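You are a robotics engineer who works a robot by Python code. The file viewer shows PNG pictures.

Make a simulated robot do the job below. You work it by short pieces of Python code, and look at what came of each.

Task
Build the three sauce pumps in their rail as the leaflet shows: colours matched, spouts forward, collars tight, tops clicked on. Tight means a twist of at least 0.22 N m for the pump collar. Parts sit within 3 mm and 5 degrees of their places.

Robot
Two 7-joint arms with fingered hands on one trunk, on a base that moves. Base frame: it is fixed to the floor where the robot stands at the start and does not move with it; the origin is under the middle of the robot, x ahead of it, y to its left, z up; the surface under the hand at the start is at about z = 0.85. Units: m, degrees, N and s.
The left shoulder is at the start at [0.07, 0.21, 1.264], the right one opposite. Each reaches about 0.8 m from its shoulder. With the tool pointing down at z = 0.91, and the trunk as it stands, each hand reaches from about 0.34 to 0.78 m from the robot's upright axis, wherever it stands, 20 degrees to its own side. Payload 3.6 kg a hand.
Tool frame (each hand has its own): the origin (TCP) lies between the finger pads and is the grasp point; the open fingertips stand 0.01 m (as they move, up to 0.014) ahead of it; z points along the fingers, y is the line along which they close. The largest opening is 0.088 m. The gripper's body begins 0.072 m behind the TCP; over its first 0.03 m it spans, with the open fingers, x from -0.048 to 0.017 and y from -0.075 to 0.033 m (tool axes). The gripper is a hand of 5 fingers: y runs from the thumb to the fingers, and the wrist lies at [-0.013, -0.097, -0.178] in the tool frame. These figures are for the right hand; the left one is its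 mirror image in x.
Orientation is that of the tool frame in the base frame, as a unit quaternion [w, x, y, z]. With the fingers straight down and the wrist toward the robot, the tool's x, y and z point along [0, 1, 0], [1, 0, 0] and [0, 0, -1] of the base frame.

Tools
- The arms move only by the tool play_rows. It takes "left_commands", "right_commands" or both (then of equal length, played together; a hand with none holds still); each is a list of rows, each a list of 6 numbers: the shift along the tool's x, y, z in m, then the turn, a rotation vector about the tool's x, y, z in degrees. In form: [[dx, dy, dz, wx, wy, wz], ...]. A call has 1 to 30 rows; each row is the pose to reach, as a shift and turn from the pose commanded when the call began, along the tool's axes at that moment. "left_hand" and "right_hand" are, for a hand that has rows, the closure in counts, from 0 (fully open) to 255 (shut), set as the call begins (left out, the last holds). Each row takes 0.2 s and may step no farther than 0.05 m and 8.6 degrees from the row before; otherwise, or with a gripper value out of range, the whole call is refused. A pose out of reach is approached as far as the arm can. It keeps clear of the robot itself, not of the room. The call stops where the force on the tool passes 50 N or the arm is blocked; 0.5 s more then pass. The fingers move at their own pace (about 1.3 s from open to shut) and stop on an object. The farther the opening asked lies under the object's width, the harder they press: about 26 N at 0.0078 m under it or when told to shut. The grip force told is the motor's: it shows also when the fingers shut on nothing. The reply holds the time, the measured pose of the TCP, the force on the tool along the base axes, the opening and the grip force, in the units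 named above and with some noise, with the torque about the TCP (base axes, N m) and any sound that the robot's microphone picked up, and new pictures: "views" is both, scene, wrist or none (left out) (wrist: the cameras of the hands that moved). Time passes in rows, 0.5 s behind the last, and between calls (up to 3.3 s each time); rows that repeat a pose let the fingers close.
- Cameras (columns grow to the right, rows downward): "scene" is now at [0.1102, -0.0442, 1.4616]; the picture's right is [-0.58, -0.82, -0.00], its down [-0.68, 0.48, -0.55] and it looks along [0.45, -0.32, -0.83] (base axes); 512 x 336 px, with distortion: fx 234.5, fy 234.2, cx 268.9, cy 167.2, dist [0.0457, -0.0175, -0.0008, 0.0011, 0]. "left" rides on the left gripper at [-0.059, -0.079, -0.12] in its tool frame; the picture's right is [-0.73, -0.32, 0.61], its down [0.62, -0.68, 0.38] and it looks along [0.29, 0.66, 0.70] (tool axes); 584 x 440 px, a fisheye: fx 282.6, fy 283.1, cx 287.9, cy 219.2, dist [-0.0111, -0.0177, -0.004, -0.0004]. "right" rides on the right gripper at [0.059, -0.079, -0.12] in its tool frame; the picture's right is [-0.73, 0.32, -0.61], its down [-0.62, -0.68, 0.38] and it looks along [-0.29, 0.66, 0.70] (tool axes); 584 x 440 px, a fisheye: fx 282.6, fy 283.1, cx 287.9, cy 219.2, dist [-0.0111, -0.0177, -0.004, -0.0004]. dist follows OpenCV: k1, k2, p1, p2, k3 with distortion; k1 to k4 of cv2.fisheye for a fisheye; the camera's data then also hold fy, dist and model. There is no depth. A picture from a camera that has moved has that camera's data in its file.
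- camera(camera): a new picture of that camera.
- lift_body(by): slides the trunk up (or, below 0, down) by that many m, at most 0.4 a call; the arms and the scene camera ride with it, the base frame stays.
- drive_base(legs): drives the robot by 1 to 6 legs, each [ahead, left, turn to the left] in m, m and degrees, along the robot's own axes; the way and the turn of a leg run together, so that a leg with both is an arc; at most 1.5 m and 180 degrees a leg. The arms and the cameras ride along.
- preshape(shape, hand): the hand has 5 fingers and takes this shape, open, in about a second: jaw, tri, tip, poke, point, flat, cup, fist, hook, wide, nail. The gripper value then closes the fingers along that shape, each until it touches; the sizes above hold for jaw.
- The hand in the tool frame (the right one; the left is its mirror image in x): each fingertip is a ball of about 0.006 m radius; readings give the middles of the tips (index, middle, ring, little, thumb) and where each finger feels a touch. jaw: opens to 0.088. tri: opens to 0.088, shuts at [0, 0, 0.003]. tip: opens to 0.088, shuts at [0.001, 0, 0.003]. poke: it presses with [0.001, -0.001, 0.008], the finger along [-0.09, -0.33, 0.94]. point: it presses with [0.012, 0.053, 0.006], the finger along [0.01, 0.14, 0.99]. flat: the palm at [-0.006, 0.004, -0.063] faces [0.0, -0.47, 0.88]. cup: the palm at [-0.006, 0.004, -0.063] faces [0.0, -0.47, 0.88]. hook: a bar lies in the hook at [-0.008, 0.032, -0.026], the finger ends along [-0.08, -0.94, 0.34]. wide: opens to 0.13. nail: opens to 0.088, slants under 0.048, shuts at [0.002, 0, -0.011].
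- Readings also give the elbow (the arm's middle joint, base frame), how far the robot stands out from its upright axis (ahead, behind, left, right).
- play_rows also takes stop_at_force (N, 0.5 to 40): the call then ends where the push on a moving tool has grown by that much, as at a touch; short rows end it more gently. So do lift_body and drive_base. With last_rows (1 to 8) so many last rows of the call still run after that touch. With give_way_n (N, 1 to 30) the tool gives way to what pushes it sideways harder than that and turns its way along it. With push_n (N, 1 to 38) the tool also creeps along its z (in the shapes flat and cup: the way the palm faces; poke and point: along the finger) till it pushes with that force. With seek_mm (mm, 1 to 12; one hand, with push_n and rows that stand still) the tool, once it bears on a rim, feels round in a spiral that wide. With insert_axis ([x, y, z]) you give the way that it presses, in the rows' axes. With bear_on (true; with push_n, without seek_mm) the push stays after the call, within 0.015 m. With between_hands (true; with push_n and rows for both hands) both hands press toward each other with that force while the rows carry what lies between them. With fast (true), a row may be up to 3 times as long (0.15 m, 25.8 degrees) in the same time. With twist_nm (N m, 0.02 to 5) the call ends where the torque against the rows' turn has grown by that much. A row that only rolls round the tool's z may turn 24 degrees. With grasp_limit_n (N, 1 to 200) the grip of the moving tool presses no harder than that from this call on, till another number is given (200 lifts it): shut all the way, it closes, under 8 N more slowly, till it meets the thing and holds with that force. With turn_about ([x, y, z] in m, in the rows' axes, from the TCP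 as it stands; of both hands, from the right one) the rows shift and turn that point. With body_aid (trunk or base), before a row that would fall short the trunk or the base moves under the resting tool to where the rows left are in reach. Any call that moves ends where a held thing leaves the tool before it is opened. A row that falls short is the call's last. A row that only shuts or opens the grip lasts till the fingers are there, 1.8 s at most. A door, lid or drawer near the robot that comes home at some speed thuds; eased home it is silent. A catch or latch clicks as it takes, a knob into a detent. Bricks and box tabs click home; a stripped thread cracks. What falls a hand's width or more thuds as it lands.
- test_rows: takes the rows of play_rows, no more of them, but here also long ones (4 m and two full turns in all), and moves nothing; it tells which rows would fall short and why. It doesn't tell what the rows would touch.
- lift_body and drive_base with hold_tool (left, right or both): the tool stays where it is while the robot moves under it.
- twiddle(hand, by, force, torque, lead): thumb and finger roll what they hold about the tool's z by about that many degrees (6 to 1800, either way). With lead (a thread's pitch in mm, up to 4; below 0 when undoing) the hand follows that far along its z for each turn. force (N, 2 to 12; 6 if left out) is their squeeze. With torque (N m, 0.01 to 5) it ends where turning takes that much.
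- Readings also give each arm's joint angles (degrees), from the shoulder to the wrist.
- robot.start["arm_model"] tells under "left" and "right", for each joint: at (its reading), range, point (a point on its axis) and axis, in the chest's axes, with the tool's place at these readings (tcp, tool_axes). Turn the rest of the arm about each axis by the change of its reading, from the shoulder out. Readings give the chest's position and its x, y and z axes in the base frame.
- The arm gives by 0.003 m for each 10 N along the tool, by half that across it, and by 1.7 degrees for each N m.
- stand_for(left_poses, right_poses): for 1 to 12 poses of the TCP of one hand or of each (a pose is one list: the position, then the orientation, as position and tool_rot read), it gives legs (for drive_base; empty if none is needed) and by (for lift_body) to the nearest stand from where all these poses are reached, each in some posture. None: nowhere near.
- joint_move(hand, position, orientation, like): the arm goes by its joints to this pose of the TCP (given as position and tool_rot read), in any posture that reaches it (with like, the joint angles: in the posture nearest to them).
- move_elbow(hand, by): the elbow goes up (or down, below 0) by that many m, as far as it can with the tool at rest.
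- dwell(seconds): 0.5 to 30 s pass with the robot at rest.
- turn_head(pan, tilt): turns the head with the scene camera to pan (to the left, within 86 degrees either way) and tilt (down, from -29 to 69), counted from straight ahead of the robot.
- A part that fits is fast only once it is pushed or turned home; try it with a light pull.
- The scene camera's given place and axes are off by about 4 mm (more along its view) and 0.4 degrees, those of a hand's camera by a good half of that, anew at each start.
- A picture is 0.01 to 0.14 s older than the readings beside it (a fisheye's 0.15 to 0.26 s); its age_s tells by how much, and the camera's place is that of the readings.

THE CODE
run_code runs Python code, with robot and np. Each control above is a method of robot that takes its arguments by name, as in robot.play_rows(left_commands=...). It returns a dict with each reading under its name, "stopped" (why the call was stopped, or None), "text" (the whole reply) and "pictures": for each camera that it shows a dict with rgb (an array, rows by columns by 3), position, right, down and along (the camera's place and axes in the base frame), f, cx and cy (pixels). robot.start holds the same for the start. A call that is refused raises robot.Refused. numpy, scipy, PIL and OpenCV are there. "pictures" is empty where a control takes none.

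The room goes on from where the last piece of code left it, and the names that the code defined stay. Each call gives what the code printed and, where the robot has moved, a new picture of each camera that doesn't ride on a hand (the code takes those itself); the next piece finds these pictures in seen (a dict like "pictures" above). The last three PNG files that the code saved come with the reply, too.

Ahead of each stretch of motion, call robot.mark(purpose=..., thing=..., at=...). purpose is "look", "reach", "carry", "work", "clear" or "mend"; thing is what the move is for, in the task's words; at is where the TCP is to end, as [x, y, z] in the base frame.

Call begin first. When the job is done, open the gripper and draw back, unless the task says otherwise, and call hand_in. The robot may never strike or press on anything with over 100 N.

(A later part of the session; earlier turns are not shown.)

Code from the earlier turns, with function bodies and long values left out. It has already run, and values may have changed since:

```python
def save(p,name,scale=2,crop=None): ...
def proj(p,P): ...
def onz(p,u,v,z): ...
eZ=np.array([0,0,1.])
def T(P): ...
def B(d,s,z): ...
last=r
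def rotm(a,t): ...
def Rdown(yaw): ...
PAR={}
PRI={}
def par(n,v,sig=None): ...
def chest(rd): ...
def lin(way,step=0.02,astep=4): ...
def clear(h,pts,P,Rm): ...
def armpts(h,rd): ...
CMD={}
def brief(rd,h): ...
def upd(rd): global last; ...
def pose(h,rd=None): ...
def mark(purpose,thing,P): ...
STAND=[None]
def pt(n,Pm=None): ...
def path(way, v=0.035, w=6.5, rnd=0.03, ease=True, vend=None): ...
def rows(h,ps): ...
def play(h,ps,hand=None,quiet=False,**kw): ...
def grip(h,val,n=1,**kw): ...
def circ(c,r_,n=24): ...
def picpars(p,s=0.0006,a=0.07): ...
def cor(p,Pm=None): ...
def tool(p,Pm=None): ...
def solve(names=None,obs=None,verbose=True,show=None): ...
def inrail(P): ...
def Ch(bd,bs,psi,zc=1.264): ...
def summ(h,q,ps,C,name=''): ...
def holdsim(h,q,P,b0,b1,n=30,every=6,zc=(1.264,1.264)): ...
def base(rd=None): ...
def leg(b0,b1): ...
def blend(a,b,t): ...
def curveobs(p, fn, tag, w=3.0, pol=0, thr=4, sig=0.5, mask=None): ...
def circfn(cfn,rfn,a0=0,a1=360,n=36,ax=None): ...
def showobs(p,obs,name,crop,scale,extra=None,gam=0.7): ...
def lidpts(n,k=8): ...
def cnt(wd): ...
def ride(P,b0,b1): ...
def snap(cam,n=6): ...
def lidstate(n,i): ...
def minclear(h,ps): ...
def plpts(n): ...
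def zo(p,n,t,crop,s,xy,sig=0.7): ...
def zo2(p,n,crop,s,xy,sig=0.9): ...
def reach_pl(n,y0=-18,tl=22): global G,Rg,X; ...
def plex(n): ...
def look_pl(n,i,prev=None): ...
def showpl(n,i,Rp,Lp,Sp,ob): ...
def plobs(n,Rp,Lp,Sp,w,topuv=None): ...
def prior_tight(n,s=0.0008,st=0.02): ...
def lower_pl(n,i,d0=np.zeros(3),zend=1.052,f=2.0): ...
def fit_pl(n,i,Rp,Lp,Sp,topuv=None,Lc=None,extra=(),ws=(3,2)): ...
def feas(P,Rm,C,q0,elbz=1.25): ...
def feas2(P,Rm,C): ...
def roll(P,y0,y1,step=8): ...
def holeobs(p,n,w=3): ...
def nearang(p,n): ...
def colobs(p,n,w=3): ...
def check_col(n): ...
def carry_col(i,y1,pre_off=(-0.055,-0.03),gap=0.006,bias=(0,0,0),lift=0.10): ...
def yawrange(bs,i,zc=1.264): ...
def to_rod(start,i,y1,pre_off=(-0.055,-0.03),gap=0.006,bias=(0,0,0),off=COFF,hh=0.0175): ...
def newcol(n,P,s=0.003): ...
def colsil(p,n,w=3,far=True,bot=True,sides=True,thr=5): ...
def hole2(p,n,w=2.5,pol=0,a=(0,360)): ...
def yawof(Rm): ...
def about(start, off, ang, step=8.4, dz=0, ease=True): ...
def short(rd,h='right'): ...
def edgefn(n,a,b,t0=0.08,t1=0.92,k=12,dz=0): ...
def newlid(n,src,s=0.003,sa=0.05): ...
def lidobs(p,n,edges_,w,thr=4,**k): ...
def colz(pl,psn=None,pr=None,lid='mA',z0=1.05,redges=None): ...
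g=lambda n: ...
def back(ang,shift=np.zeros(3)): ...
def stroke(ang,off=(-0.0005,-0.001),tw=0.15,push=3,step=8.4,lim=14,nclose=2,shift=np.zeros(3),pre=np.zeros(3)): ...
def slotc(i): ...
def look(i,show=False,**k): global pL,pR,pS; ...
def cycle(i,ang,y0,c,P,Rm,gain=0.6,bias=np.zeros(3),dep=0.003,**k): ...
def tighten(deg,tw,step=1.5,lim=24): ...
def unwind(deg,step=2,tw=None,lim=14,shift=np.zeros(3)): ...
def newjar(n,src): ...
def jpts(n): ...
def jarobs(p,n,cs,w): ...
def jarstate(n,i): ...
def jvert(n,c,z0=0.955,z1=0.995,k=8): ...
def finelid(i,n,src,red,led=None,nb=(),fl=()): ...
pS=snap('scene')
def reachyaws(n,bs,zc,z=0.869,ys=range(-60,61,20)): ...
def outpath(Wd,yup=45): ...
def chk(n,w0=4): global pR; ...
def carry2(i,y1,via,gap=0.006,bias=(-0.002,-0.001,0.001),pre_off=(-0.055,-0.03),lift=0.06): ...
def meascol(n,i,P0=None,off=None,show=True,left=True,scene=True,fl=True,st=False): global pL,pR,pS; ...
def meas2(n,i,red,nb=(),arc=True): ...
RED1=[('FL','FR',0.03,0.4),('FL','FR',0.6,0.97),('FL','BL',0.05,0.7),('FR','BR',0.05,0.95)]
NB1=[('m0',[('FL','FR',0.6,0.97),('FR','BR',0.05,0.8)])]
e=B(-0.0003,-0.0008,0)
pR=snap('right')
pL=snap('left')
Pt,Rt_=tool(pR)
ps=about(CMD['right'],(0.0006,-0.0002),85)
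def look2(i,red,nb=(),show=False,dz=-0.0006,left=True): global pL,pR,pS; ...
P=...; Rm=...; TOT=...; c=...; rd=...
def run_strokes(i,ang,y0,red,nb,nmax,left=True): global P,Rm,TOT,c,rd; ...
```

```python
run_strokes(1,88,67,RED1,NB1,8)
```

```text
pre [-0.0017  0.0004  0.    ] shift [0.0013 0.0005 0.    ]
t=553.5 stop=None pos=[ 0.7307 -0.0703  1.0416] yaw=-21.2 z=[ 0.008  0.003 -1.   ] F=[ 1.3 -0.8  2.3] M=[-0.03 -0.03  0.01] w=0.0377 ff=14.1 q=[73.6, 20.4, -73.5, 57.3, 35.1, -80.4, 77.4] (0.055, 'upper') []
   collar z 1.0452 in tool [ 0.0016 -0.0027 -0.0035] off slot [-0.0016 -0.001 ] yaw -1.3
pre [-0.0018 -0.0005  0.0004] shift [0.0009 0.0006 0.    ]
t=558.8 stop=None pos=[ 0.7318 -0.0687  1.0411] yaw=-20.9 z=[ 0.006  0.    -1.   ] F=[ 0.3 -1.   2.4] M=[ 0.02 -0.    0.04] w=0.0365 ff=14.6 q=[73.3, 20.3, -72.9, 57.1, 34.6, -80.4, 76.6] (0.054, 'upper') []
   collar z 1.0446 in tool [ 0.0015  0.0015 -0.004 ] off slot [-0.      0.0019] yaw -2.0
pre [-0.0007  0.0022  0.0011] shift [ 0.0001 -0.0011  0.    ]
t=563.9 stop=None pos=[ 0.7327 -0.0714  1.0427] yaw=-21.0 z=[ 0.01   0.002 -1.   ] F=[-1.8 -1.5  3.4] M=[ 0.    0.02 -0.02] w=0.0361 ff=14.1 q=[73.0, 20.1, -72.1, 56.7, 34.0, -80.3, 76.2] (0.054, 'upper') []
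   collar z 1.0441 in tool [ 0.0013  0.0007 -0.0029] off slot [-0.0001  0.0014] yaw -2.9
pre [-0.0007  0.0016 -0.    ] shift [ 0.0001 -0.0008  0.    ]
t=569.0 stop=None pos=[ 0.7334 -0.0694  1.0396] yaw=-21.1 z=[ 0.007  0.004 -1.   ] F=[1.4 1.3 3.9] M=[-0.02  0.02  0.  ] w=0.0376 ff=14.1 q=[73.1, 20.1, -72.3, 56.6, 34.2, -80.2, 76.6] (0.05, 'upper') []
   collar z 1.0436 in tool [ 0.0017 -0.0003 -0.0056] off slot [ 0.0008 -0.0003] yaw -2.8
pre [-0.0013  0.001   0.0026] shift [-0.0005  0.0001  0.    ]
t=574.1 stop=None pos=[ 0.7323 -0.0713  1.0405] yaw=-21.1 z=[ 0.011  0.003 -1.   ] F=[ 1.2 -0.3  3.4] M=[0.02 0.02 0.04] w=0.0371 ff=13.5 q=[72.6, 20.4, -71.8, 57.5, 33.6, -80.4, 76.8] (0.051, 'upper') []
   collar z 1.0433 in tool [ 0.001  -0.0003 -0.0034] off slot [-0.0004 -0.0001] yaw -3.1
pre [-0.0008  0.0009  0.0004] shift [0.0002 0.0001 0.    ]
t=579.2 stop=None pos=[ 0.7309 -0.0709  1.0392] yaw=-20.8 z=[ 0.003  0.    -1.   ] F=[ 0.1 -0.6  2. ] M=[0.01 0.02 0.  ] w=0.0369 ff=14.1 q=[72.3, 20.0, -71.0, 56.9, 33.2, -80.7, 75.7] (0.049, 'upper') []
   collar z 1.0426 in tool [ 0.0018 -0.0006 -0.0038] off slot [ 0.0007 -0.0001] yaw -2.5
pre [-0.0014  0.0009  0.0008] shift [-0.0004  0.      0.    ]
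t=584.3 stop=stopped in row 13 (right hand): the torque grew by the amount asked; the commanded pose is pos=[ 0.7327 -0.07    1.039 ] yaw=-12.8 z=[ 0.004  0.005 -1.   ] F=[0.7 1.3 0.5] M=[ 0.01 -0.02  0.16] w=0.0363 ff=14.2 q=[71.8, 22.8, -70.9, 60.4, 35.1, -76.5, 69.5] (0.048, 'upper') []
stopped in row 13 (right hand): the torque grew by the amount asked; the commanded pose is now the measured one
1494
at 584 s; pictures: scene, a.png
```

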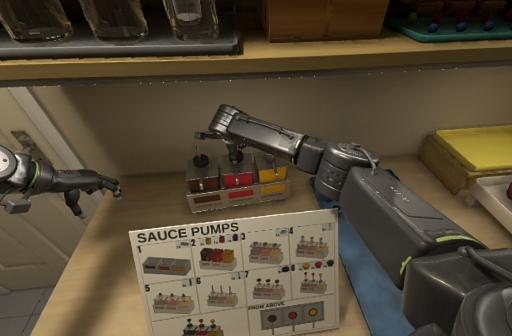

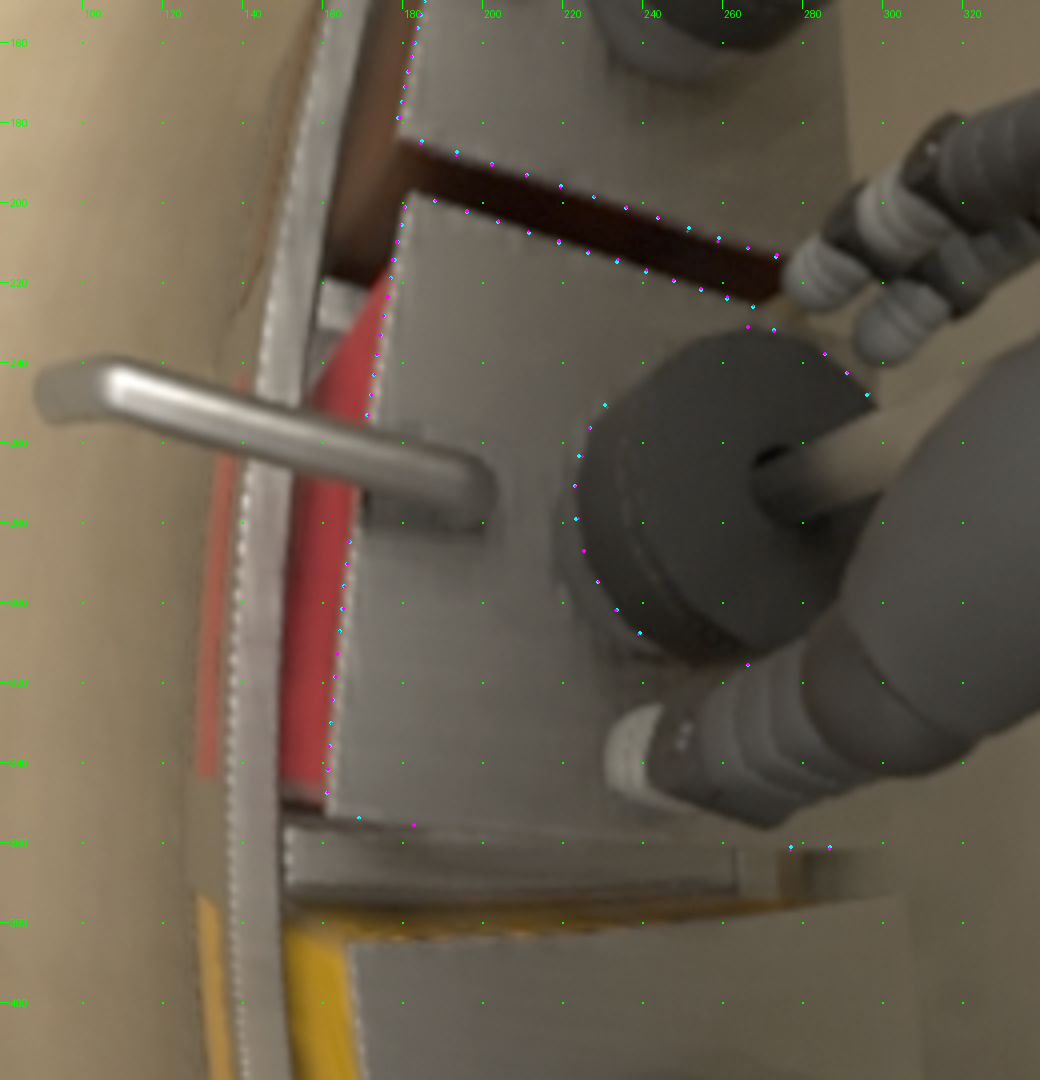

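```python
rd=tighten(11,0.19,step=1.5,lim=14); print(rd['right_fingertips'])
```

```text
t=587.5 stop=stopped in row 9 (right hand): the torque grew by the amount asked; the commanded pose is  pos=[ 0.7318 -0.0693  1.0391] yaw=-21.5 z=[ 0.007 -0.001 -1.   ] F=[ 2.8  2.1 -0.1] M=[-0.04 -0.07  0.37] w=0.035 ff=14.1 q=[76.4, 20.8, -79.2, 57.2, 39.2, -79.1, 79.7] (0.063, 'upper') []
[[0.0082, 0.0234, 0.0034], [-0.0073, 0.0236, 0.0044], [-0.0214, -0.0032, -0.0547], [-0.031, -0.0038, -0.0601], [-0.0002, -0.0273, 0.002]]
at 588 s; pictures: scene
```

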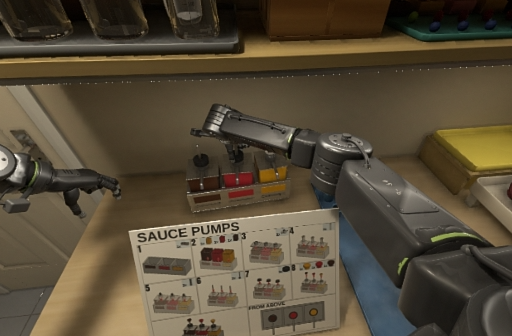

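```python
mark('work','turn the strawberry pump straight again (spout forward)',CMD['right'][0])
rd=unwind(16,step=3,lim=9,shift=B(0.0005,0.0005,0)); print(rd['right_fingertips'])
pR=snap('right'); pS=snap('scene'); pL=snap('left')
newlid('n1','mT'); PAR['n1.a']=PAR['rail.a']-np.radians(2)
showobs(pR,[],'a.png',(60,100,440,440),2.8,extra=np.vstack([lidpts('n1'),lidpts('m0'),lidpts('m2')]))
```

```text
t=589.3 stop=None pos=[ 0.7324 -0.0696  1.0391] yaw=-6.3 z=[ 0.009 -0.002 -1.   ] F=[-0.4  0.   1.1] M=[-0.01 -0.03 -0.08] w=0.0373 ff=9.1 q=[77.7, 26.0, -82.8, 62.6, 44.8, -69.6, 68.3] (0.069, 'upper') []
[[0.008, 0.0227, 0.0021], [-0.0077, 0.025, 0.0041], [-0.0214, -0.0032, -0.0547], [-0.031, -0.0038, -0.0601], [0.0019, -0.0276, 0.0032]]
at 589 s; pictures: scene, a.png
```

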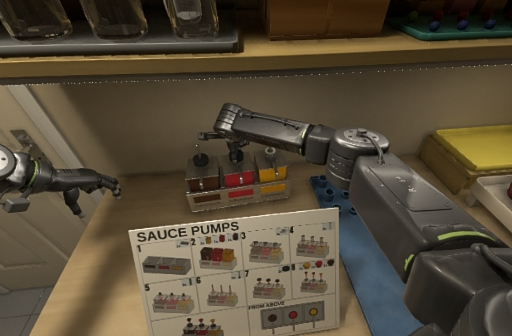

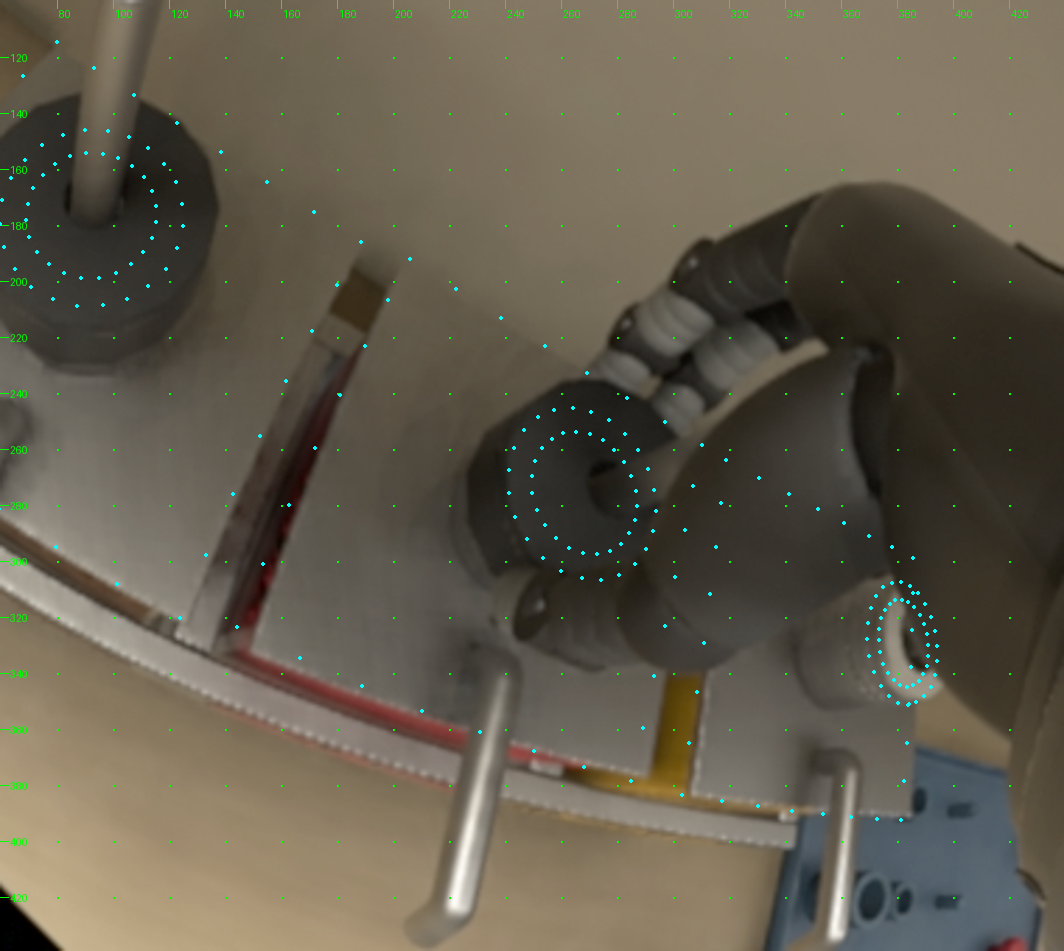

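```python
def finelid2(i,n,src,red,nb,a0=None):
    ns=newlid(n,src)
    if a0 is not None: par(n+'.a',PAR['rail.a']+np.radians(a0),0.05)
    for k in picpars(pR): PRI[k]=(PRI[k][0],PRI[k][1]*2 if not pR.get('_w') else PRI[k][1])
    pR['_w']=1
    for w in(6,4,2):
        ob=sum([lidobs(pR,m,e,w) for m,e in nb],[]); solve(picpars(pR),ob,verbose=False)
    for w in(6,4,2.5,1.5):
        ob=lidobs(pR,n,red,w)+sum([lidobs(pR,m,e,min(w,2)) for m,e in nb],[])
        solve(ns+picpars(pR),ob,verbose=w<2)
    lidstate(n,i); return ob
ob=finelid2(1,'n1','mT',[('FL','FR',0.03,0.4),('FL','FR',0.6,0.97),('FL','BL',0.05,0.85),('FR','BR',0.03,0.25)],[('m0',[('FL','FR',0.65,0.97),('FR','BR',0.05,0.9)]),('m2',[('FL','BL',0.03,0.25),('FL','FR',0.03,0.4),('FR','BR',0.03,0.2)])],a0=0)
showobs(pR,ob,'a.png',(60,160,440,440),2.8,extra=np.vstack([lidpts('n1')]))
```

```text
R_364:n1FLFR=0.16 R_364:n1FLFR=0.36 R_364:n1FLBL=0.19 R_364:n1FRBR=0.24 R_364:m0FLFR=0.30 R_364:m0FRBR=0.41 R_364:m2FLBL=0.23 R_364:m2FLFR=2.18 R_364:m2FRBR=0.49
n1.d=0.7334(0.1); n1.s=-0.0685(0.1); n1.a=0.0955(2.3)
n1 back,left,z [   0.8    0.3 1005. ] yaw 1.38
at 589 s; pictures: a.png
```

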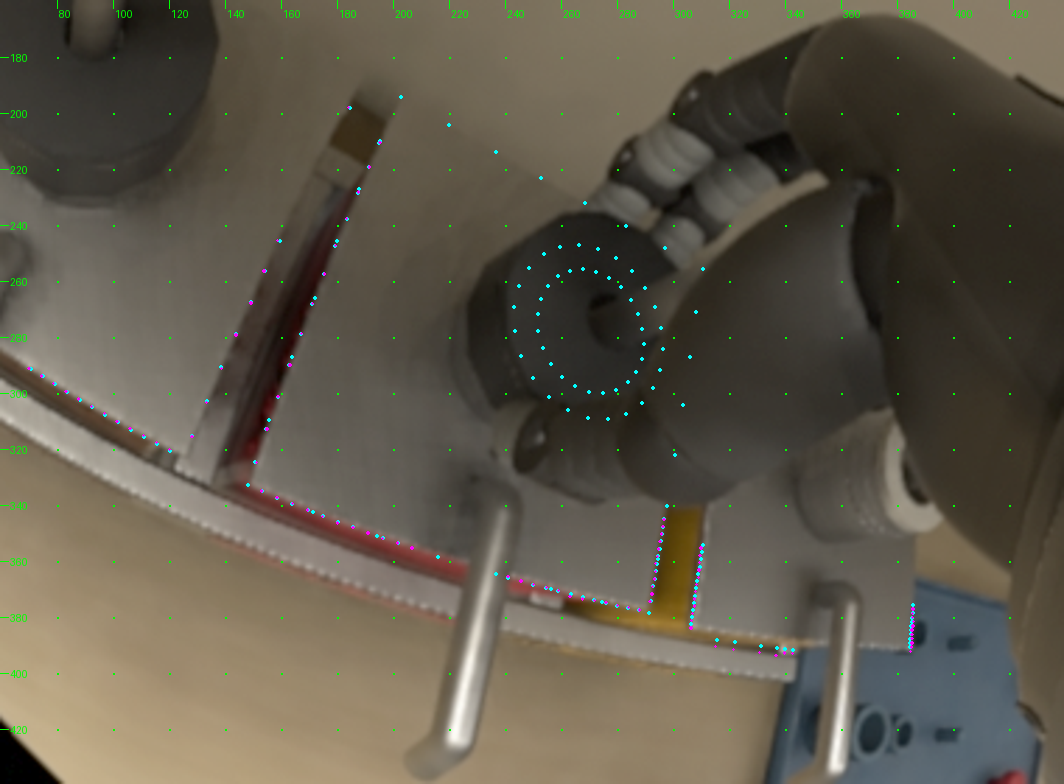

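```python
DONE=[0,1]
for k in 'dsza': PAR['m1.'+k]=PAR['n1.'+k]
b0=base(); zc0=last['chest position'][2]; qR=np.array(last['right_joint angles']); qL=np.array(last['left_joint angles'])
P,Rm=CMD['right']
def outpath2(way,yup,zup=1.109):
    P,Rm=CMD['right']; up=P.copy(); up[2]=zup; Ru=Rdown(yup)
    return [(P,Rm)]+path([(P,Rm),(up,Ru)],v=0.022,vend=0.012)+path([(up,Ru)]+way,v=0.035)
for bs,zc in(((0.0015,-0.20,18),1.24),((0.0015,-0.22,18),1.24),((0.0015,-0.22,14),1.26),((0.0015,-0.24,20),1.25),((0.0015,-0.24,18),1.28)):
    bs=np.array(bs); C=Ch(*bs,zc); print('==',bs,zc)
    Wc=(B(0.62,-0.50,1.04),Rdown(10)); Wd=ride((Wc[0]+(zc0-zc)*eZ,Wc[1]),bs,b0)
    ps1=outpath2([(B(0.69,-0.09,1.109),Rdown(25)),(B(0.64,-0.18,1.09),Rdown(22)),Wd],25); q=summ('right',qR,ps1,chest(last),'out')
    G=pt('colB').copy(); G[2]=0.869
    ps2=path([Wc,(G+0.07*eZ,Rdown(-15)),(G,Rdown(-15))]); q=summ('right',q,ps2,C,'in')
    top=pt('r2')+0.02*eZ
    ps3=path([(G,Rdown(-15)),(G+0.08*eZ,Rdown(-15)),(B(0.68,-0.42,1.07),Rdown(25)),(top+B(-0.03,-0.06,0),Rdown(60)),(top,Rdown(65))]); q=summ('right',q,ps3,C,'carry')
    Pd=top.copy(); Pd[2]=1.038; q=summ('right',q,lin([ps3[-1],(Pd,Rdown(65))]),C,'down'); q=summ('right',q,roll(Pd,65,-20),C,'roll')
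    holdsim('left',qL,CMD['left'],b0,bs,every=30,zc=(zc0,zc))
```

```text
== [ 0.0015 -0.2    18.    ] 1.24
out err 0.0 minmargin [ 88.  49.  64.  38.  91.  12. 105.] elb 62 {'shelf': (0.023, 'wrist'), 'leaf': (0.068, 'upper'), 'wall': (0.07, 'fing')} end [ 74.  89. -78. 102.  73. -52.  27.] [ 0.27 -0.55  1.3 ]
in err 0.0 minmargin [ 97.  59.  65.  33.  75.  30. 144.] elb 35 {'shelf': (0.091, 'wrist'), 'leaf': (0.169, 'cam'), 'wall': (0.091, 'fing')} end [ 59.  60. -80.  35.  89. -31.  11.] [ 0.36 -0.57  1.15]
carry err 0.0 minmargin [ 80.  47.  64.  32.  65.  11. 132.] elb 34 {'shelf': (0.027, 'wrist'), 'leaf': (0.102, 'upper'), 'wall': (0.075, 'fing')} end [ 90.  24. -73.  34.  99. -70. -40.] [ 0.44 -0.38  1.25]
down err 0.0 minmargin [ 82.  47.  74.  33.  65.  13. 130.] elb 35 {'shelf': (0.046, 'wrist'), 'leaf': (0.074, 'fore'), 'wall': (0.075, 'fing')} end [ 82.  24. -73.  36.  99. -63. -42.] [ 0.44 -0.38  1.21]
roll err 0.0 minmargin [81. 45. 53. 42. 69.  5. 95.] elb 44 {'shelf': (0.083, 'fore'), 'leaf': (0.074, 'fore'), 'wall': (0.062, 'fing')} end [ 89.  22. -94.  55.  56. -76.  77.] [ 0.44 -0.37  1.23]
left [ 91.  36. -89.  45. 122. -73. -62.] 0.0 [0.207 0.253 1.244] {'shelf': (0.056, 'wrist'), 'leaf': (0.128, 'hand'), 'wall': (0.263, 'fing')}
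== [ 0.0015 -0.22   18.    ] 1.24
out err 0.0 minmargin [ 88.  49.  64.  38.  94.  12. 105.] elb 62 {'shelf': (0.023, 'wrist'), 'leaf': (0.068, 'upper'), 'wall': (0.07, 'fing')} end [ 74.  87. -78. 104.  70. -54.  31.] [ 0.27 -0.55  1.3 ]
in err 0.0 minmargin [ 96.  61.  65.  40.  83.  28. 139.] elb 42 {'shelf': (0.091, 'wrist'), 'leaf': (0.169, 'cam'), 'wall': (0.091, 'fing')} end [ 60.  62. -82.  42.  81. -31.  21.] [ 0.36 -0.59  1.16]
carry err 0.0 minmargin [ 80.  43.  64.  28.  66.  11. 132.] elb 30 {'shelf': (0.027, 'wrist'), 'leaf': (0.103, 'upper'), 'wall': (0.075, 'fing')} end [ 90.  20. -72.  30.  98. -70. -40.] [ 0.44 -0.38  1.25]
down err 0.0 minmargin [ 82.  43.  74.  30.  66.  13. 130.] elb 32 {'shelf': (0.046, 'wrist'), 'leaf': (0.075, 'fore'), 'wall': (0.075, 'fing')} end [ 83.  21. -73.  32.  98. -63. -42.] [ 0.44 -0.38  1.21]
roll err 0.0 minmargin [81. 41. 53. 39. 70.  5. 95.] elb 41 {'shelf': (0.083, 'fore'), 'leaf': (0.072, 'fore'), 'wall': (0.062, 'fing')} end [ 89.  18. -94.  51.  56. -76.  77.] [ 0.44 -0.37  1.23]
left [ 91.  34. -88.  36. 123. -76. -67.] 0.0 [0.217 0.225 1.243] {'shelf': (0.056, 'wrist'), 'leaf': (0.128, 'hand'), 'wall': (0.263, 'fing')}
== [ 0.0015 -0.22   14.    ] 1.26
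out err 0.0 minmargin [ 88.  49.  64.  41.  96.  12. 105.] elb 62 {'shelf': (0.023, 'wrist'), 'leaf': (0.068, 'upper'), 'wall': (0.07, 'fing')} end [ 73.  80. -78. 101.  68. -53.  32.] [ 0.31 -0.53  1.28]
in err 0.0 minmargin [ 98.  68.  66.  28.  81.  29. 139.] elb 30 {'shelf': (0.091, 'wrist'), 'leaf': (0.169, 'cam'), 'wall': (0.091, 'fing')} end [ 60.  50. -78.  30.  83. -31.  12.] [ 0.36 -0.57  1.16]
carry err 0.003 minmargin [ 80.  31.  65.  13.  64.  12. 123.] elb 15 {'shelf': (0.027, 'wrist'), 'leaf': (0.109, 'upper'), 'wall': (0.075, 'fing')} end [ 90.   8. -72.  15. 100. -69. -49.] [ 0.42 -0.35  1.27]
down err 0.004 minmargin [ 81.  31.  74.  13.  63.  14. 119.] elb 15 {'shelf': (0.044, 'fore'), 'leaf': (0.072, 'fore'), 'wall': (0.075, 'fing')} end [ 84.   8. -73.  15. 101. -62. -53.] [ 0.42 -0.35  1.23]
roll err 0.0 minmargin [81. 31. 48. 24. 67. 11. 97.] elb 26 {'shelf': (0.074, 'fore'), 'leaf': (0.077, 'fore'), 'wall': (0.062, 'fing')} end [ 89.   8. -99.  40.  60. -70.  75.] [ 0.42 -0.35  1.25]
left [ 89.  43. -89.  46. 123. -72. -65.] 0.0 [0.21  0.243 1.254] {'shelf': (0.056, 'wrist'), 'leaf': (0.128, 'hand'), 'wall': (0.263, 'fing')}
== [ 0.0015 -0.24   20.    ] 1.25
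out err 0.0 minmargin [ 88.  49.  64.  36.  97.  12. 105.] elb 62 {'shelf': (0.023, 'wrist'), 'leaf': (0.068, 'upper'), 'wall': (0.07, 'fing')} end [ 73.  89. -79. 107.  67. -53.  36.] [ 0.27 -0.55  1.3 ]
in err 0.0 minmargin [ 98.  59.  62.  40.  87.  29. 134.] elb 48 {'shelf': (0.091, 'wrist'), 'leaf': (0.169, 'cam'), 'wall': (0.091, 'fing')} end [ 59.  65. -85.  48.  77. -30.  30.] [ 0.36 -0.61  1.17]
carry err 0.0 minmargin [ 81.  45.  62.  32.  67.  13. 135.] elb 34 {'shelf': (0.027, 'wrist'), 'leaf': (0.114, 'upper'), 'wall': (0.075, 'fing')} end [ 89.  22. -73.  34.  97. -68. -37.] [ 0.45 -0.4   1.25]
down err 0.0 minmargin [ 83.  45.  74.  32.  67.  15. 132.] elb 34 {'shelf': (0.046, 'wrist'), 'leaf': (0.086, 'fore'), 'wall': (0.075, 'fing')} end [ 82.  22. -73.  34.  97. -61. -40.] [ 0.45 -0.4   1.22]
roll err 0.0 minmargin [82. 40. 54. 41. 71.  5. 94.] elb 43 {'shelf': (0.08, 'fore'), 'leaf': (0.077, 'fore'), 'wall': (0.062, 'fing')} end [ 88.  17. -93.  50.  55. -76.  78.] [ 0.44 -0.37  1.24]
left [  93.   22. -114.   15.  149.  -80.  -81.] 0.002 [0.243 0.167 1.254] {'shelf': (0.057, 'wrist'), 'leaf': (0.128, 'hand'), 'wall': (0.263, 'fing')}
== [ 0.0015 -0.24   18.    ] 1.28
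out err 0.0 minmargin [ 88.  49.  64.  38. 100.  12. 105.] elb 62 {'shelf': (0.023, 'wrist'), 'leaf': (0.068, 'upper'), 'wall': (0.07, 'fing')} end [ 70.  85. -80. 105.  64. -49.  38.] [ 0.29 -0.54  1.29]
in err 0.0 minmargin [100.  64.  63.  35.  83.  32. 133.] elb 37 {'shelf': (0.091, 'wrist'), 'leaf': (0.169, 'cam'), 'wall': (0.091, 'fing')} end [ 56.  56. -82.  37.  81. -27.  22.] [ 0.36 -0.59  1.18]
carry err 0.0 minmargin [ 83.  40.  63.  25.  65.  15. 130.] elb 27 {'shelf': (0.027, 'wrist'), 'leaf': (0.124, 'upper'), 'wall': (0.075, 'fing')} end [ 87.  17. -74.  27.  99. -66. -42.] [ 0.44 -0.38  1.27]
down err 0.0 minmargin [ 85.  37.  73.  19.  64.  17. 124.] elb 21 {'shelf': (0.042, 'fore'), 'leaf': (0.086, 'fore'), 'wall': (0.075, 'fing')} end [ 81.  14. -73.  21. 100. -60. -48.] [ 0.43 -0.37  1.24]
roll err 0.0 minmargin [84. 35. 50. 33. 69. 10. 94.] elb 35 {'shelf': (0.068, 'fore'), 'leaf': (0.086, 'fore'), 'wall': (0.062, 'fing')} end [ 86.  12. -97.  43.  56. -71.  78.] [ 0.43 -0.36  1.26]
left [ 87.  28. -87.  21. 124. -78. -78.] 0.0 [0.237 0.182 1.264] {'shelf': (0.056, 'wrist'), 'leaf': (0.128, 'hand'), 'wall': (0.263, 'fing')}
at 589 s; pictures: none, as the robot has not moved
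```

```python
save(pS,'a.png',4,(330,100,512,260))
for uv in[(417,148),(443,170),(470,186)]: print(uv,T(onz(cor(pS),*uv,0.85)))
print(proj(cor(pS),np.array([pt('colB'),pt('tred')])))
bE=np.array([0.0015,-0.21,20.]); zcE=1.24; C=Ch(*bE,zcE)
Wc=(B(0.62,-0.50,1.03),Rdown(10)); Wd=ride((Wc[0]+(zc0-zcE)*eZ,Wc[1]),bE,b0); print(T(Wd[0]),yawof(Wd[1]))
ps1=outpath2([(B(0.695,-0.09,1.109),Rdown(35)),(B(0.645,-0.18,1.088),Rdown(30)),Wd],32); q=summ('right',qR,ps1,chest(last),'out')
G=pt('colB').copy(); G[2]=0.869
for y in(-15,0):
    ps2=path([Wc,(G+0.07*eZ,Rdown(y)),(G,Rdown(y))]); q2=summ('right',q,ps2,C,'in')
    ps3=path([(G,Rdown(y)),(G+0.08*eZ,Rdown(y)),(B(0.68,-0.42,1.07),Rdown(25)),(top+B(-0.03,-0.06,0),Rdown(60)),(top,Rdown(67))]); q2=summ('right',q2,ps3,C,'carry')
    q2=summ('right',q2,lin([ps3[-1],(Pd,Rdown(67))]),C,'down'); q2=summ('right',q2,roll(Pd,67,-20),C,'roll')
holdsim('left',qL,CMD['left'],b0,bE,every=15,zc=(zc0,zcE))
```

```text
(417, 148) [ 0.9108 -0.8773  0.85  ]
(443, 170) [ 0.7608 -0.8943  0.85  ]
(470, 186) [ 0.6663 -0.9341  0.85  ]
[[393.3725 178.3139]
 [396.3911 198.1087]]
[ 0.612  -0.4102  1.0905] 8.299999999999999
out err 0.0 minmargin [ 88.  49.  64.  38.  92.  12. 105.] elb 62 {'shelf': (0.028, 'wrist'), 'leaf': (0.068, 'upper'), 'wall': (0.07, 'fing')} end [ 71.  92. -78. 104.  72. -50.  30.] [ 0.25 -0.56  1.3 ]
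in err 0.0 minmargin [ 99.  57.  65.  39.  78.  31. 141.] elb 41 {'shelf': (0.1, 'wrist'), 'leaf': (0.167, 'cam'), 'wall': (0.091, 'fing')} end [ 58.  64. -82.  41.  86. -30.  17.] [ 0.36 -0.58  1.16]
carry err 0.0 minmargin [ 81.  49.  64.  34.  66.  10. 132.] elb 36 {'shelf': (0.027, 'wrist'), 'leaf': (0.104, 'upper'), 'wall': (0.076, 'fing')} end [ 89.  26. -72.  36.  98. -71. -40.] [ 0.45 -0.39  1.25]
down err 0.0 minmargin [ 83.  50.  75.  35.  66.  12. 129.] elb 37 {'shelf': (0.046, 'wrist'), 'leaf': (0.078, 'upper'), 'wall': (0.076, 'fing')} end [ 82.  27. -72.  37.  98. -64. -43.] [ 0.45 -0.39  1.21]
roll err 0.0 minmargin [82. 47. 56. 44. 70.  3. 94.] elb 46 {'shelf': (0.085, 'fore'), 'leaf': (0.074, 'fore'), 'wall': (0.062, 'fing')} end [ 88.  24. -91.  57.  54. -78.  78.] [ 0.45 -0.37  1.23]
in err 0.0 minmargin [ 99.  57.  66.  29.  53.  32. 143.] elb 31 {'shelf': (0.1, 'wrist'), 'leaf': (0.168, 'cam'), 'wall': (0.086, 'fing')} end [ 56.  61. -76.  31. 111. -33. -23.] [ 0.36 -0.57  1.15]
carry err 0.0 minmargin [ 80.  49.  64.  34.  56.  11. 132.] elb 36 {'shelf': (0.027, 'wrist'), 'leaf': (0.106, 'upper'), 'wall': (0.076, 'fing')} end [ 90.  26. -74.  36. 100. -70. -40.] [ 0.45 -0.39  1.25]
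down err 0.0 minmargin [ 82.  50.  73.  35.  64.  12. 129.] elb 37 {'shelf': (0.046, 'wrist'), 'leaf': (0.08, 'upper'), 'wall': (0.076, 'fing')} end [ 82.  27. -74.  37. 100. -64. -43.] [ 0.45 -0.39  1.21]
roll err 0.0 minmargin [81. 47. 53. 44. 68.  4. 93.] elb 46 {'shelf': (0.081, 'fore'), 'leaf': (0.078, 'fore'), 'wall': (0.062, 'fing')} end [ 89.  24. -94.  57.  56. -77.  79.] [ 0.45 -0.37  1.24]
left [ 88.  36. -90.  55. 120. -65. -56.] 0.0 [0.199 0.301 1.261] {'shelf': (0.056, 'wrist'), 'leaf': (0.128, 'hand'), 'wall': (0.263, 'fing')}
left [ 91.  30. -88.  35. 123. -76. -67.] 0.0 [0.215 0.228 1.244] {'shelf': (0.056, 'wrist'), 'leaf': (0.128, 'hand'), 'wall': (0.263, 'fing')}
at 589 s; pictures: a.png
```

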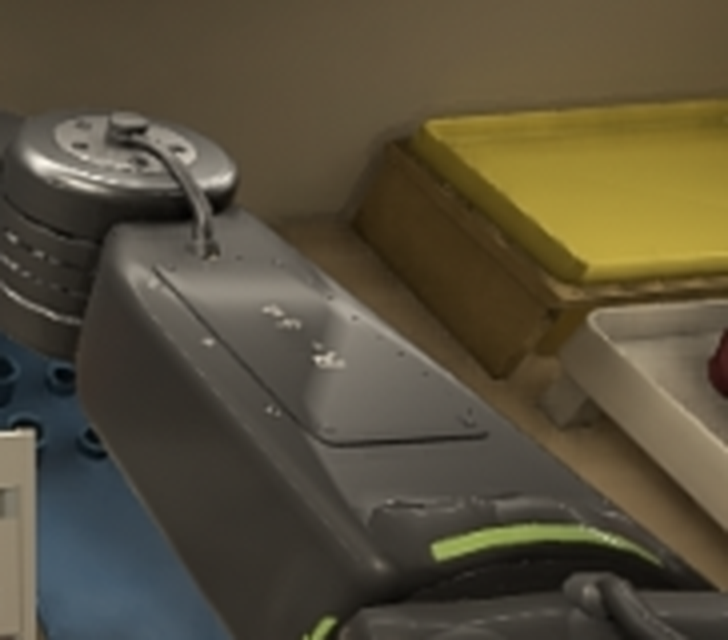

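```python
mark('clear','second collar, tight on the strawberry pump',Wd[0])
rd=play('right',ps1,cnt(0.064))
if not rd['stopped']:
    mark('reach','third pump collar',pt('colB')-0.004*eZ)
    b0=base(); rd=upd(robot.drive_base(legs=[leg(b0,bE)],hold_tool='left')); print(rd['stopped'],base())
    rd=upd(robot.lift_body(by=zcE-last['chest position'][2],hold_tool='left')); brief(rd,'right'); brief(rd,'left'); print(base())
    CMD['right']=pose('right'); CMD['left']=pose('left')
    STAND[0]='stF'; par('stF.x',0,0.002); par('stF.y',0,0.002); par('stF.a',0,0.003)
    pR=snap('right'); save(pR,'a.png',2)
```

```text
t=595.5 stop=None right pos=[ 0.6102 -0.4091  1.0885] y=[0.991 0.137 0.005] z=[ 0.004  0.007 -1.   ] F=[0.1 0.1 0.8] M=[ 0.01 -0.02  0.01] w=0.0668 ff=0.0
   q [66.9, 92.0, -74.1, 105.3, 70.2, -49.4, 32.0] elbow [ 0.25  -0.563  1.302] chest [-0.034  -0.0949  1.3029] {'shelf': (0.036, 'wrist'), 'leaf': (0.115, 'cam'), 'wall': (0.193, 'fing')}
    {"right joints allow a turn about the tool's z of": [40.0, -80.0]}
   meas-cmd [-0.0018  0.0011 -0.002 ] [ 0.4  -0.22 -0.41]
None [ 0.0034 -0.2101 20.    ]
t=600.0 stop=None right pos=[ 0.6174 -0.5001  1.0266] y=[0.986 0.165 0.005] z=[ 0.004  0.007 -1.   ] F=[0.1 0.1 0.2] M=[-0.    0.03 -0.01] w=0.0668 ff=0.1
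   q [66.9, 92.0, -73.9, 105.4, 70.2, -49.5, 32.1] elbow [ 0.263 -0.668  1.242] chest [-0.0765 -0.1949  1.2397] {'shelf': (0.096, 'wrist'), 'leaf': (0.156, 'cam'), 'wall': (0.186, 'fing')}
t=600.0 stop=None left pos=[0.5443 0.2458 1.0742] y=[ 0.663 -0.749  0.001] z=[-0.006 -0.006 -1.   ] F=[-0.5  0.4  1. ] M=[-0.02  0.02  0.02] w=0.0606 ff=0.0
   q [90.0, 31.2, -85.9, 38.2, 120.2, -75.6, -65.0] elbow [0.211 0.235 1.242] chest [-0.0765 -0.1949  1.2397] {'shelf': (0.056, 'wrist'), 'leaf': (0.128, 'hand'), 'wall': (0.263, 'fing')}
[ 0.0035 -0.2098 20.    ]
at 600 s; pictures: scene, a.png
```

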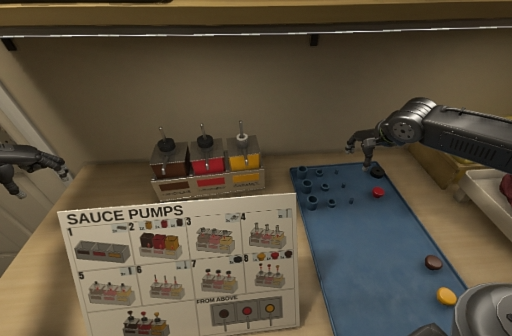

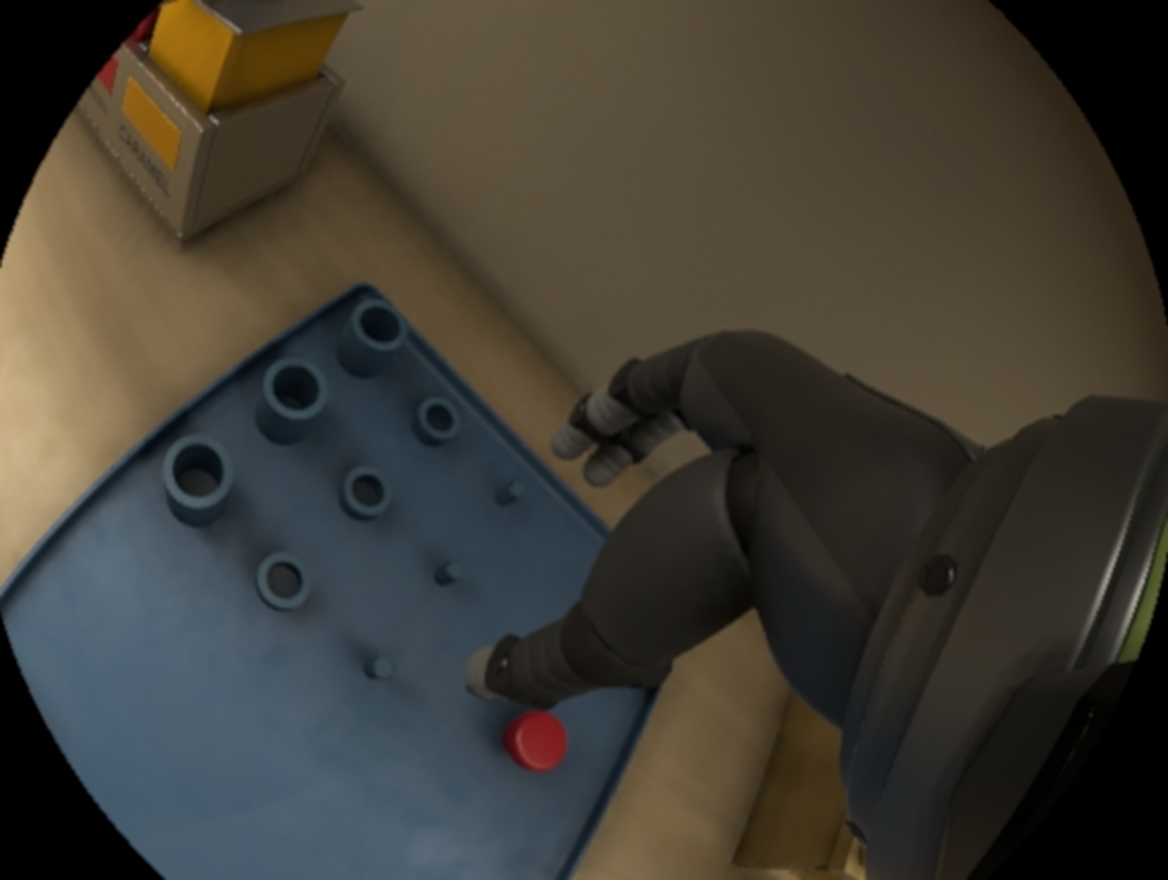

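```python
R_mid=pR
y=-10; Rg=Rdown(y); G=pt('colB').copy(); G[2]=0.907
ps2=path([CMD['right'],(G+0.04*eZ,Rg),(G,Rg)],v=0.035,vend=0.006)
print(minclear('right',ps2),robot.test_rows(right_commands=rows('right',ps2+[(G-0.038*eZ,Rg)]))['text'][:100])
rd=play('right',ps2,cnt(0.056),quiet=True); short(rd)
pR=snap('right'); ns=newcol('colB',pt('colB'),0.003); par('colB.z',0.873,0.0004)
for w in(6,3,2):
    ob=colsil(pR,'colB',w,sides=False)+[holeobs(pR,'colB',w)]; ob=[o for o in ob if len(o[2])]; solve(ns+picpars(pR),ob,verbose=w<3)
P,Rm=tool(pR); print('in tool',(Rm.T@(pt('colB')-P)).round(4),T(P))
showobs(pR,ob,'a.png',(150,190,340,370),5,extra=np.vstack([circ(pt('colB')-0.006*eZ,0.042)])); save(pR,'b.png',2)
```

```text
(0.089, np.float64(8.361287169138712e-05), np.float64(32.80675021478153)) every row is in reach
right fingertips at the last pose, as now bent (base frame): [[0.444, -0.896, 
t=602.4 stop=None pos=[ 0.7182 -0.6508  0.906 ] yaw=-9.9 z=[ 0.002 -0.001 -1.   ] F=[0.3 0.2 0.5] M=[-0.01  0.01  0.  ] w=0.0571 ff=0.2 q=[56.8, 70.5, -73.5, 50.0, 83.5, -34.8, 12.7] (0.09, 'fing') []
R_368:colBfar=0.48 R_368:colBbot=0.23 R_368:colBhole=0.13
colB.d=0.7201(0.5); colB.s=-0.6552(0.5); colB.z=0.8732(0.3)
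in tool [-0.0042  0.0028  0.0331] [ 0.718  -0.6505  0.9062]
at 602 s; pictures: scene, a.png, b.png
```

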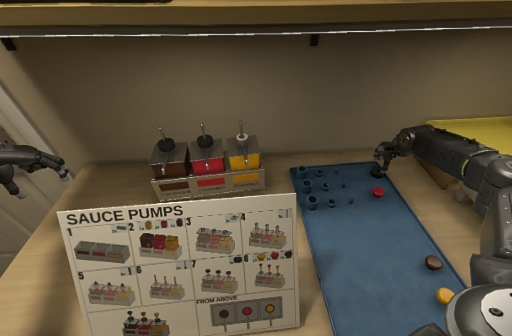

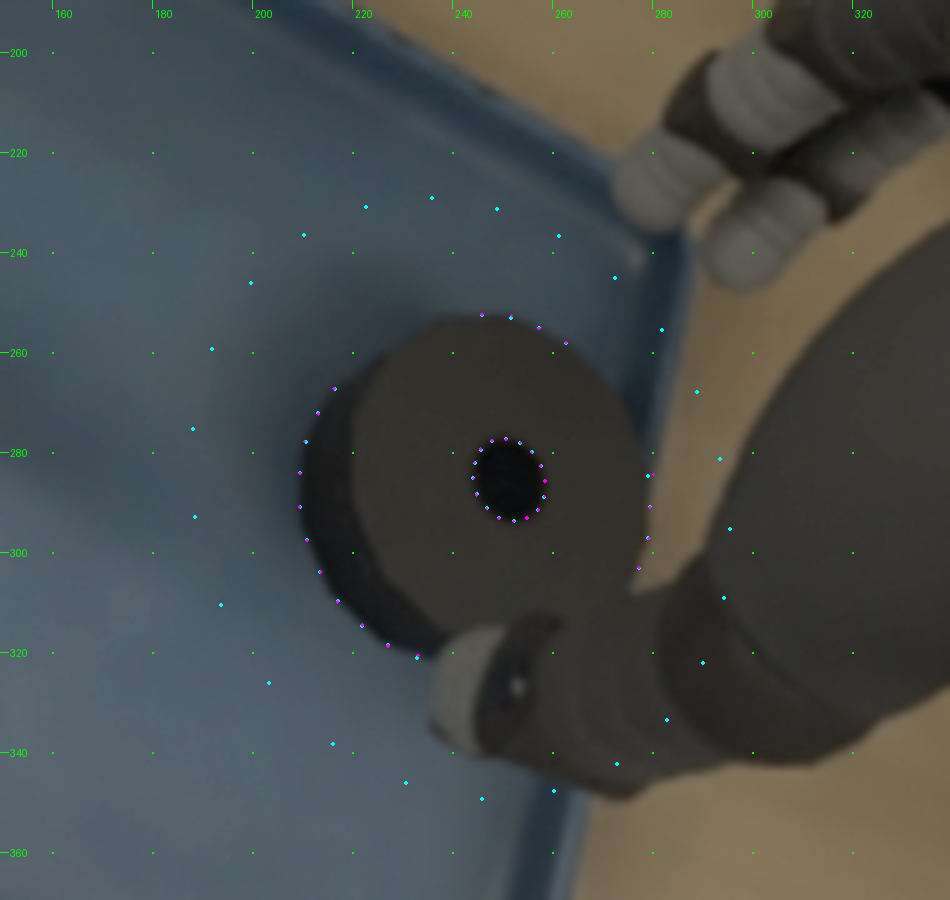

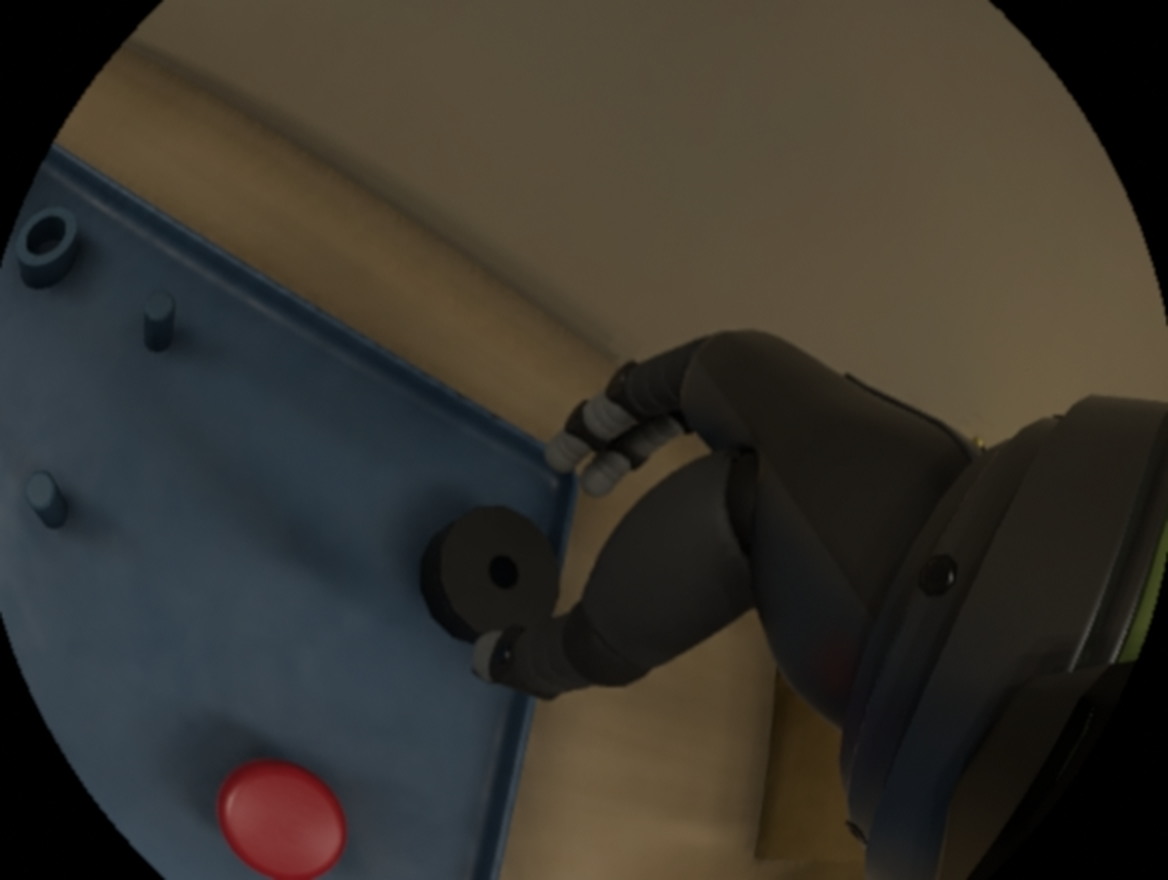

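```python
R_colB=pR
for uv in[(286,240),(283,262),(280,278),(263,350),(250,214),(270,226)]:
    X=onz(cor(pR),*uv,0.869); print(uv,(Rm.T@(X-pt('colB'))).round(3))
```

```text
(286, 240) [-0.012  0.053  0.004]
(283, 262) [-0.017  0.034  0.004]
(280, 278) [-0.019  0.021  0.004]
(263, 350) [-0.028 -0.033  0.004]
(250, 214) [0.024 0.05  0.004]
(270, 226) [0.006 0.053 0.004]
at 602 s; pictures: none, as the robot has not moved
```

```python
P,Rm=tool(pR); Gt=pt('colB')-0.003*eZ; e=Gt-P; print(T(e))
Pc,Rc=CMD['right']; exy=e*[1,1,0]; Rn=rotm(eZ,np.radians(8))@Rc
ps=[(Pc+exy*0.5+0.1*e[2]*eZ,blend((P,Rc),(P,Rn),0.4)[1]),(Pc+exy+0.27*e[2]*eZ,blend((P,Rc),(P,Rn),0.8)[1]),(Pc+exy+0.45*e[2]*eZ,Rn),(Pc+exy+0.62*e[2]*eZ,Rn),(Pc+exy+0.76*e[2]*eZ,Rn),(Pc+exy+0.89*e[2]*eZ,Rn),(Pc+e,Rn)]
print(robot.test_rows(right_commands=rows('right',ps))['text'][:100])
rd=play('right',ps,stop_at_force=3,quiet=True); short(rd)
off=chk('colB')
if not rd['stopped'] and abs(off[0])<0.002 and abs(off[1])<0.003:
    rd=grip('right',255,1,grasp_limit_n=14,quiet=True); short(rd); print(rd.get('right_touch')); off=chk('colB')
```

```text
[ 0.0021 -0.0047 -0.0361]
every row is in reach
right fingertips at the last pose, as now bent (base frame): [[0.441, -0.894, 
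t=604.4 stop=None pos=[ 0.723  -0.6556  0.8707] yaw=-1.9 z=[ 0.005  0.004 -1.   ] F=[-0.6 -0.2  0.3] M=[ 0.03  0.01 -0.02] w=0.0571 ff=0.0 q=[52.0, 62.0, -65.2, 32.8, 100.7, -34.3, -18.2] (0.083, 'fing') []
collar in tool [ 0.0011 -0.0017 -0.0012] TCP [ 0.7231 -0.6555  0.8705]
t=606.2 stop=None pos=[ 0.723  -0.6554  0.8711] yaw=-1.9 z=[ 0.005  0.004 -1.   ] F=[0.5 0.3 0. ] M=[-0.03 -0.01 -0.01] w=0.0368 ff=14.0 q=[52.0, 62.1, -65.3, 33.1, 100.5, -34.2, -17.9] (0.083, 'fing') []
[[0.0065, 0.0208, 0.0034], [-0.0057, 0.0196, 0.0023], None, None, [-0.0005, -0.024, 0.0027]]
collar in tool [-0.0001 -0.0014 -0.0036] TCP [ 0.7231 -0.6553  0.8709]
at 606 s; pictures: scene, a.png
```

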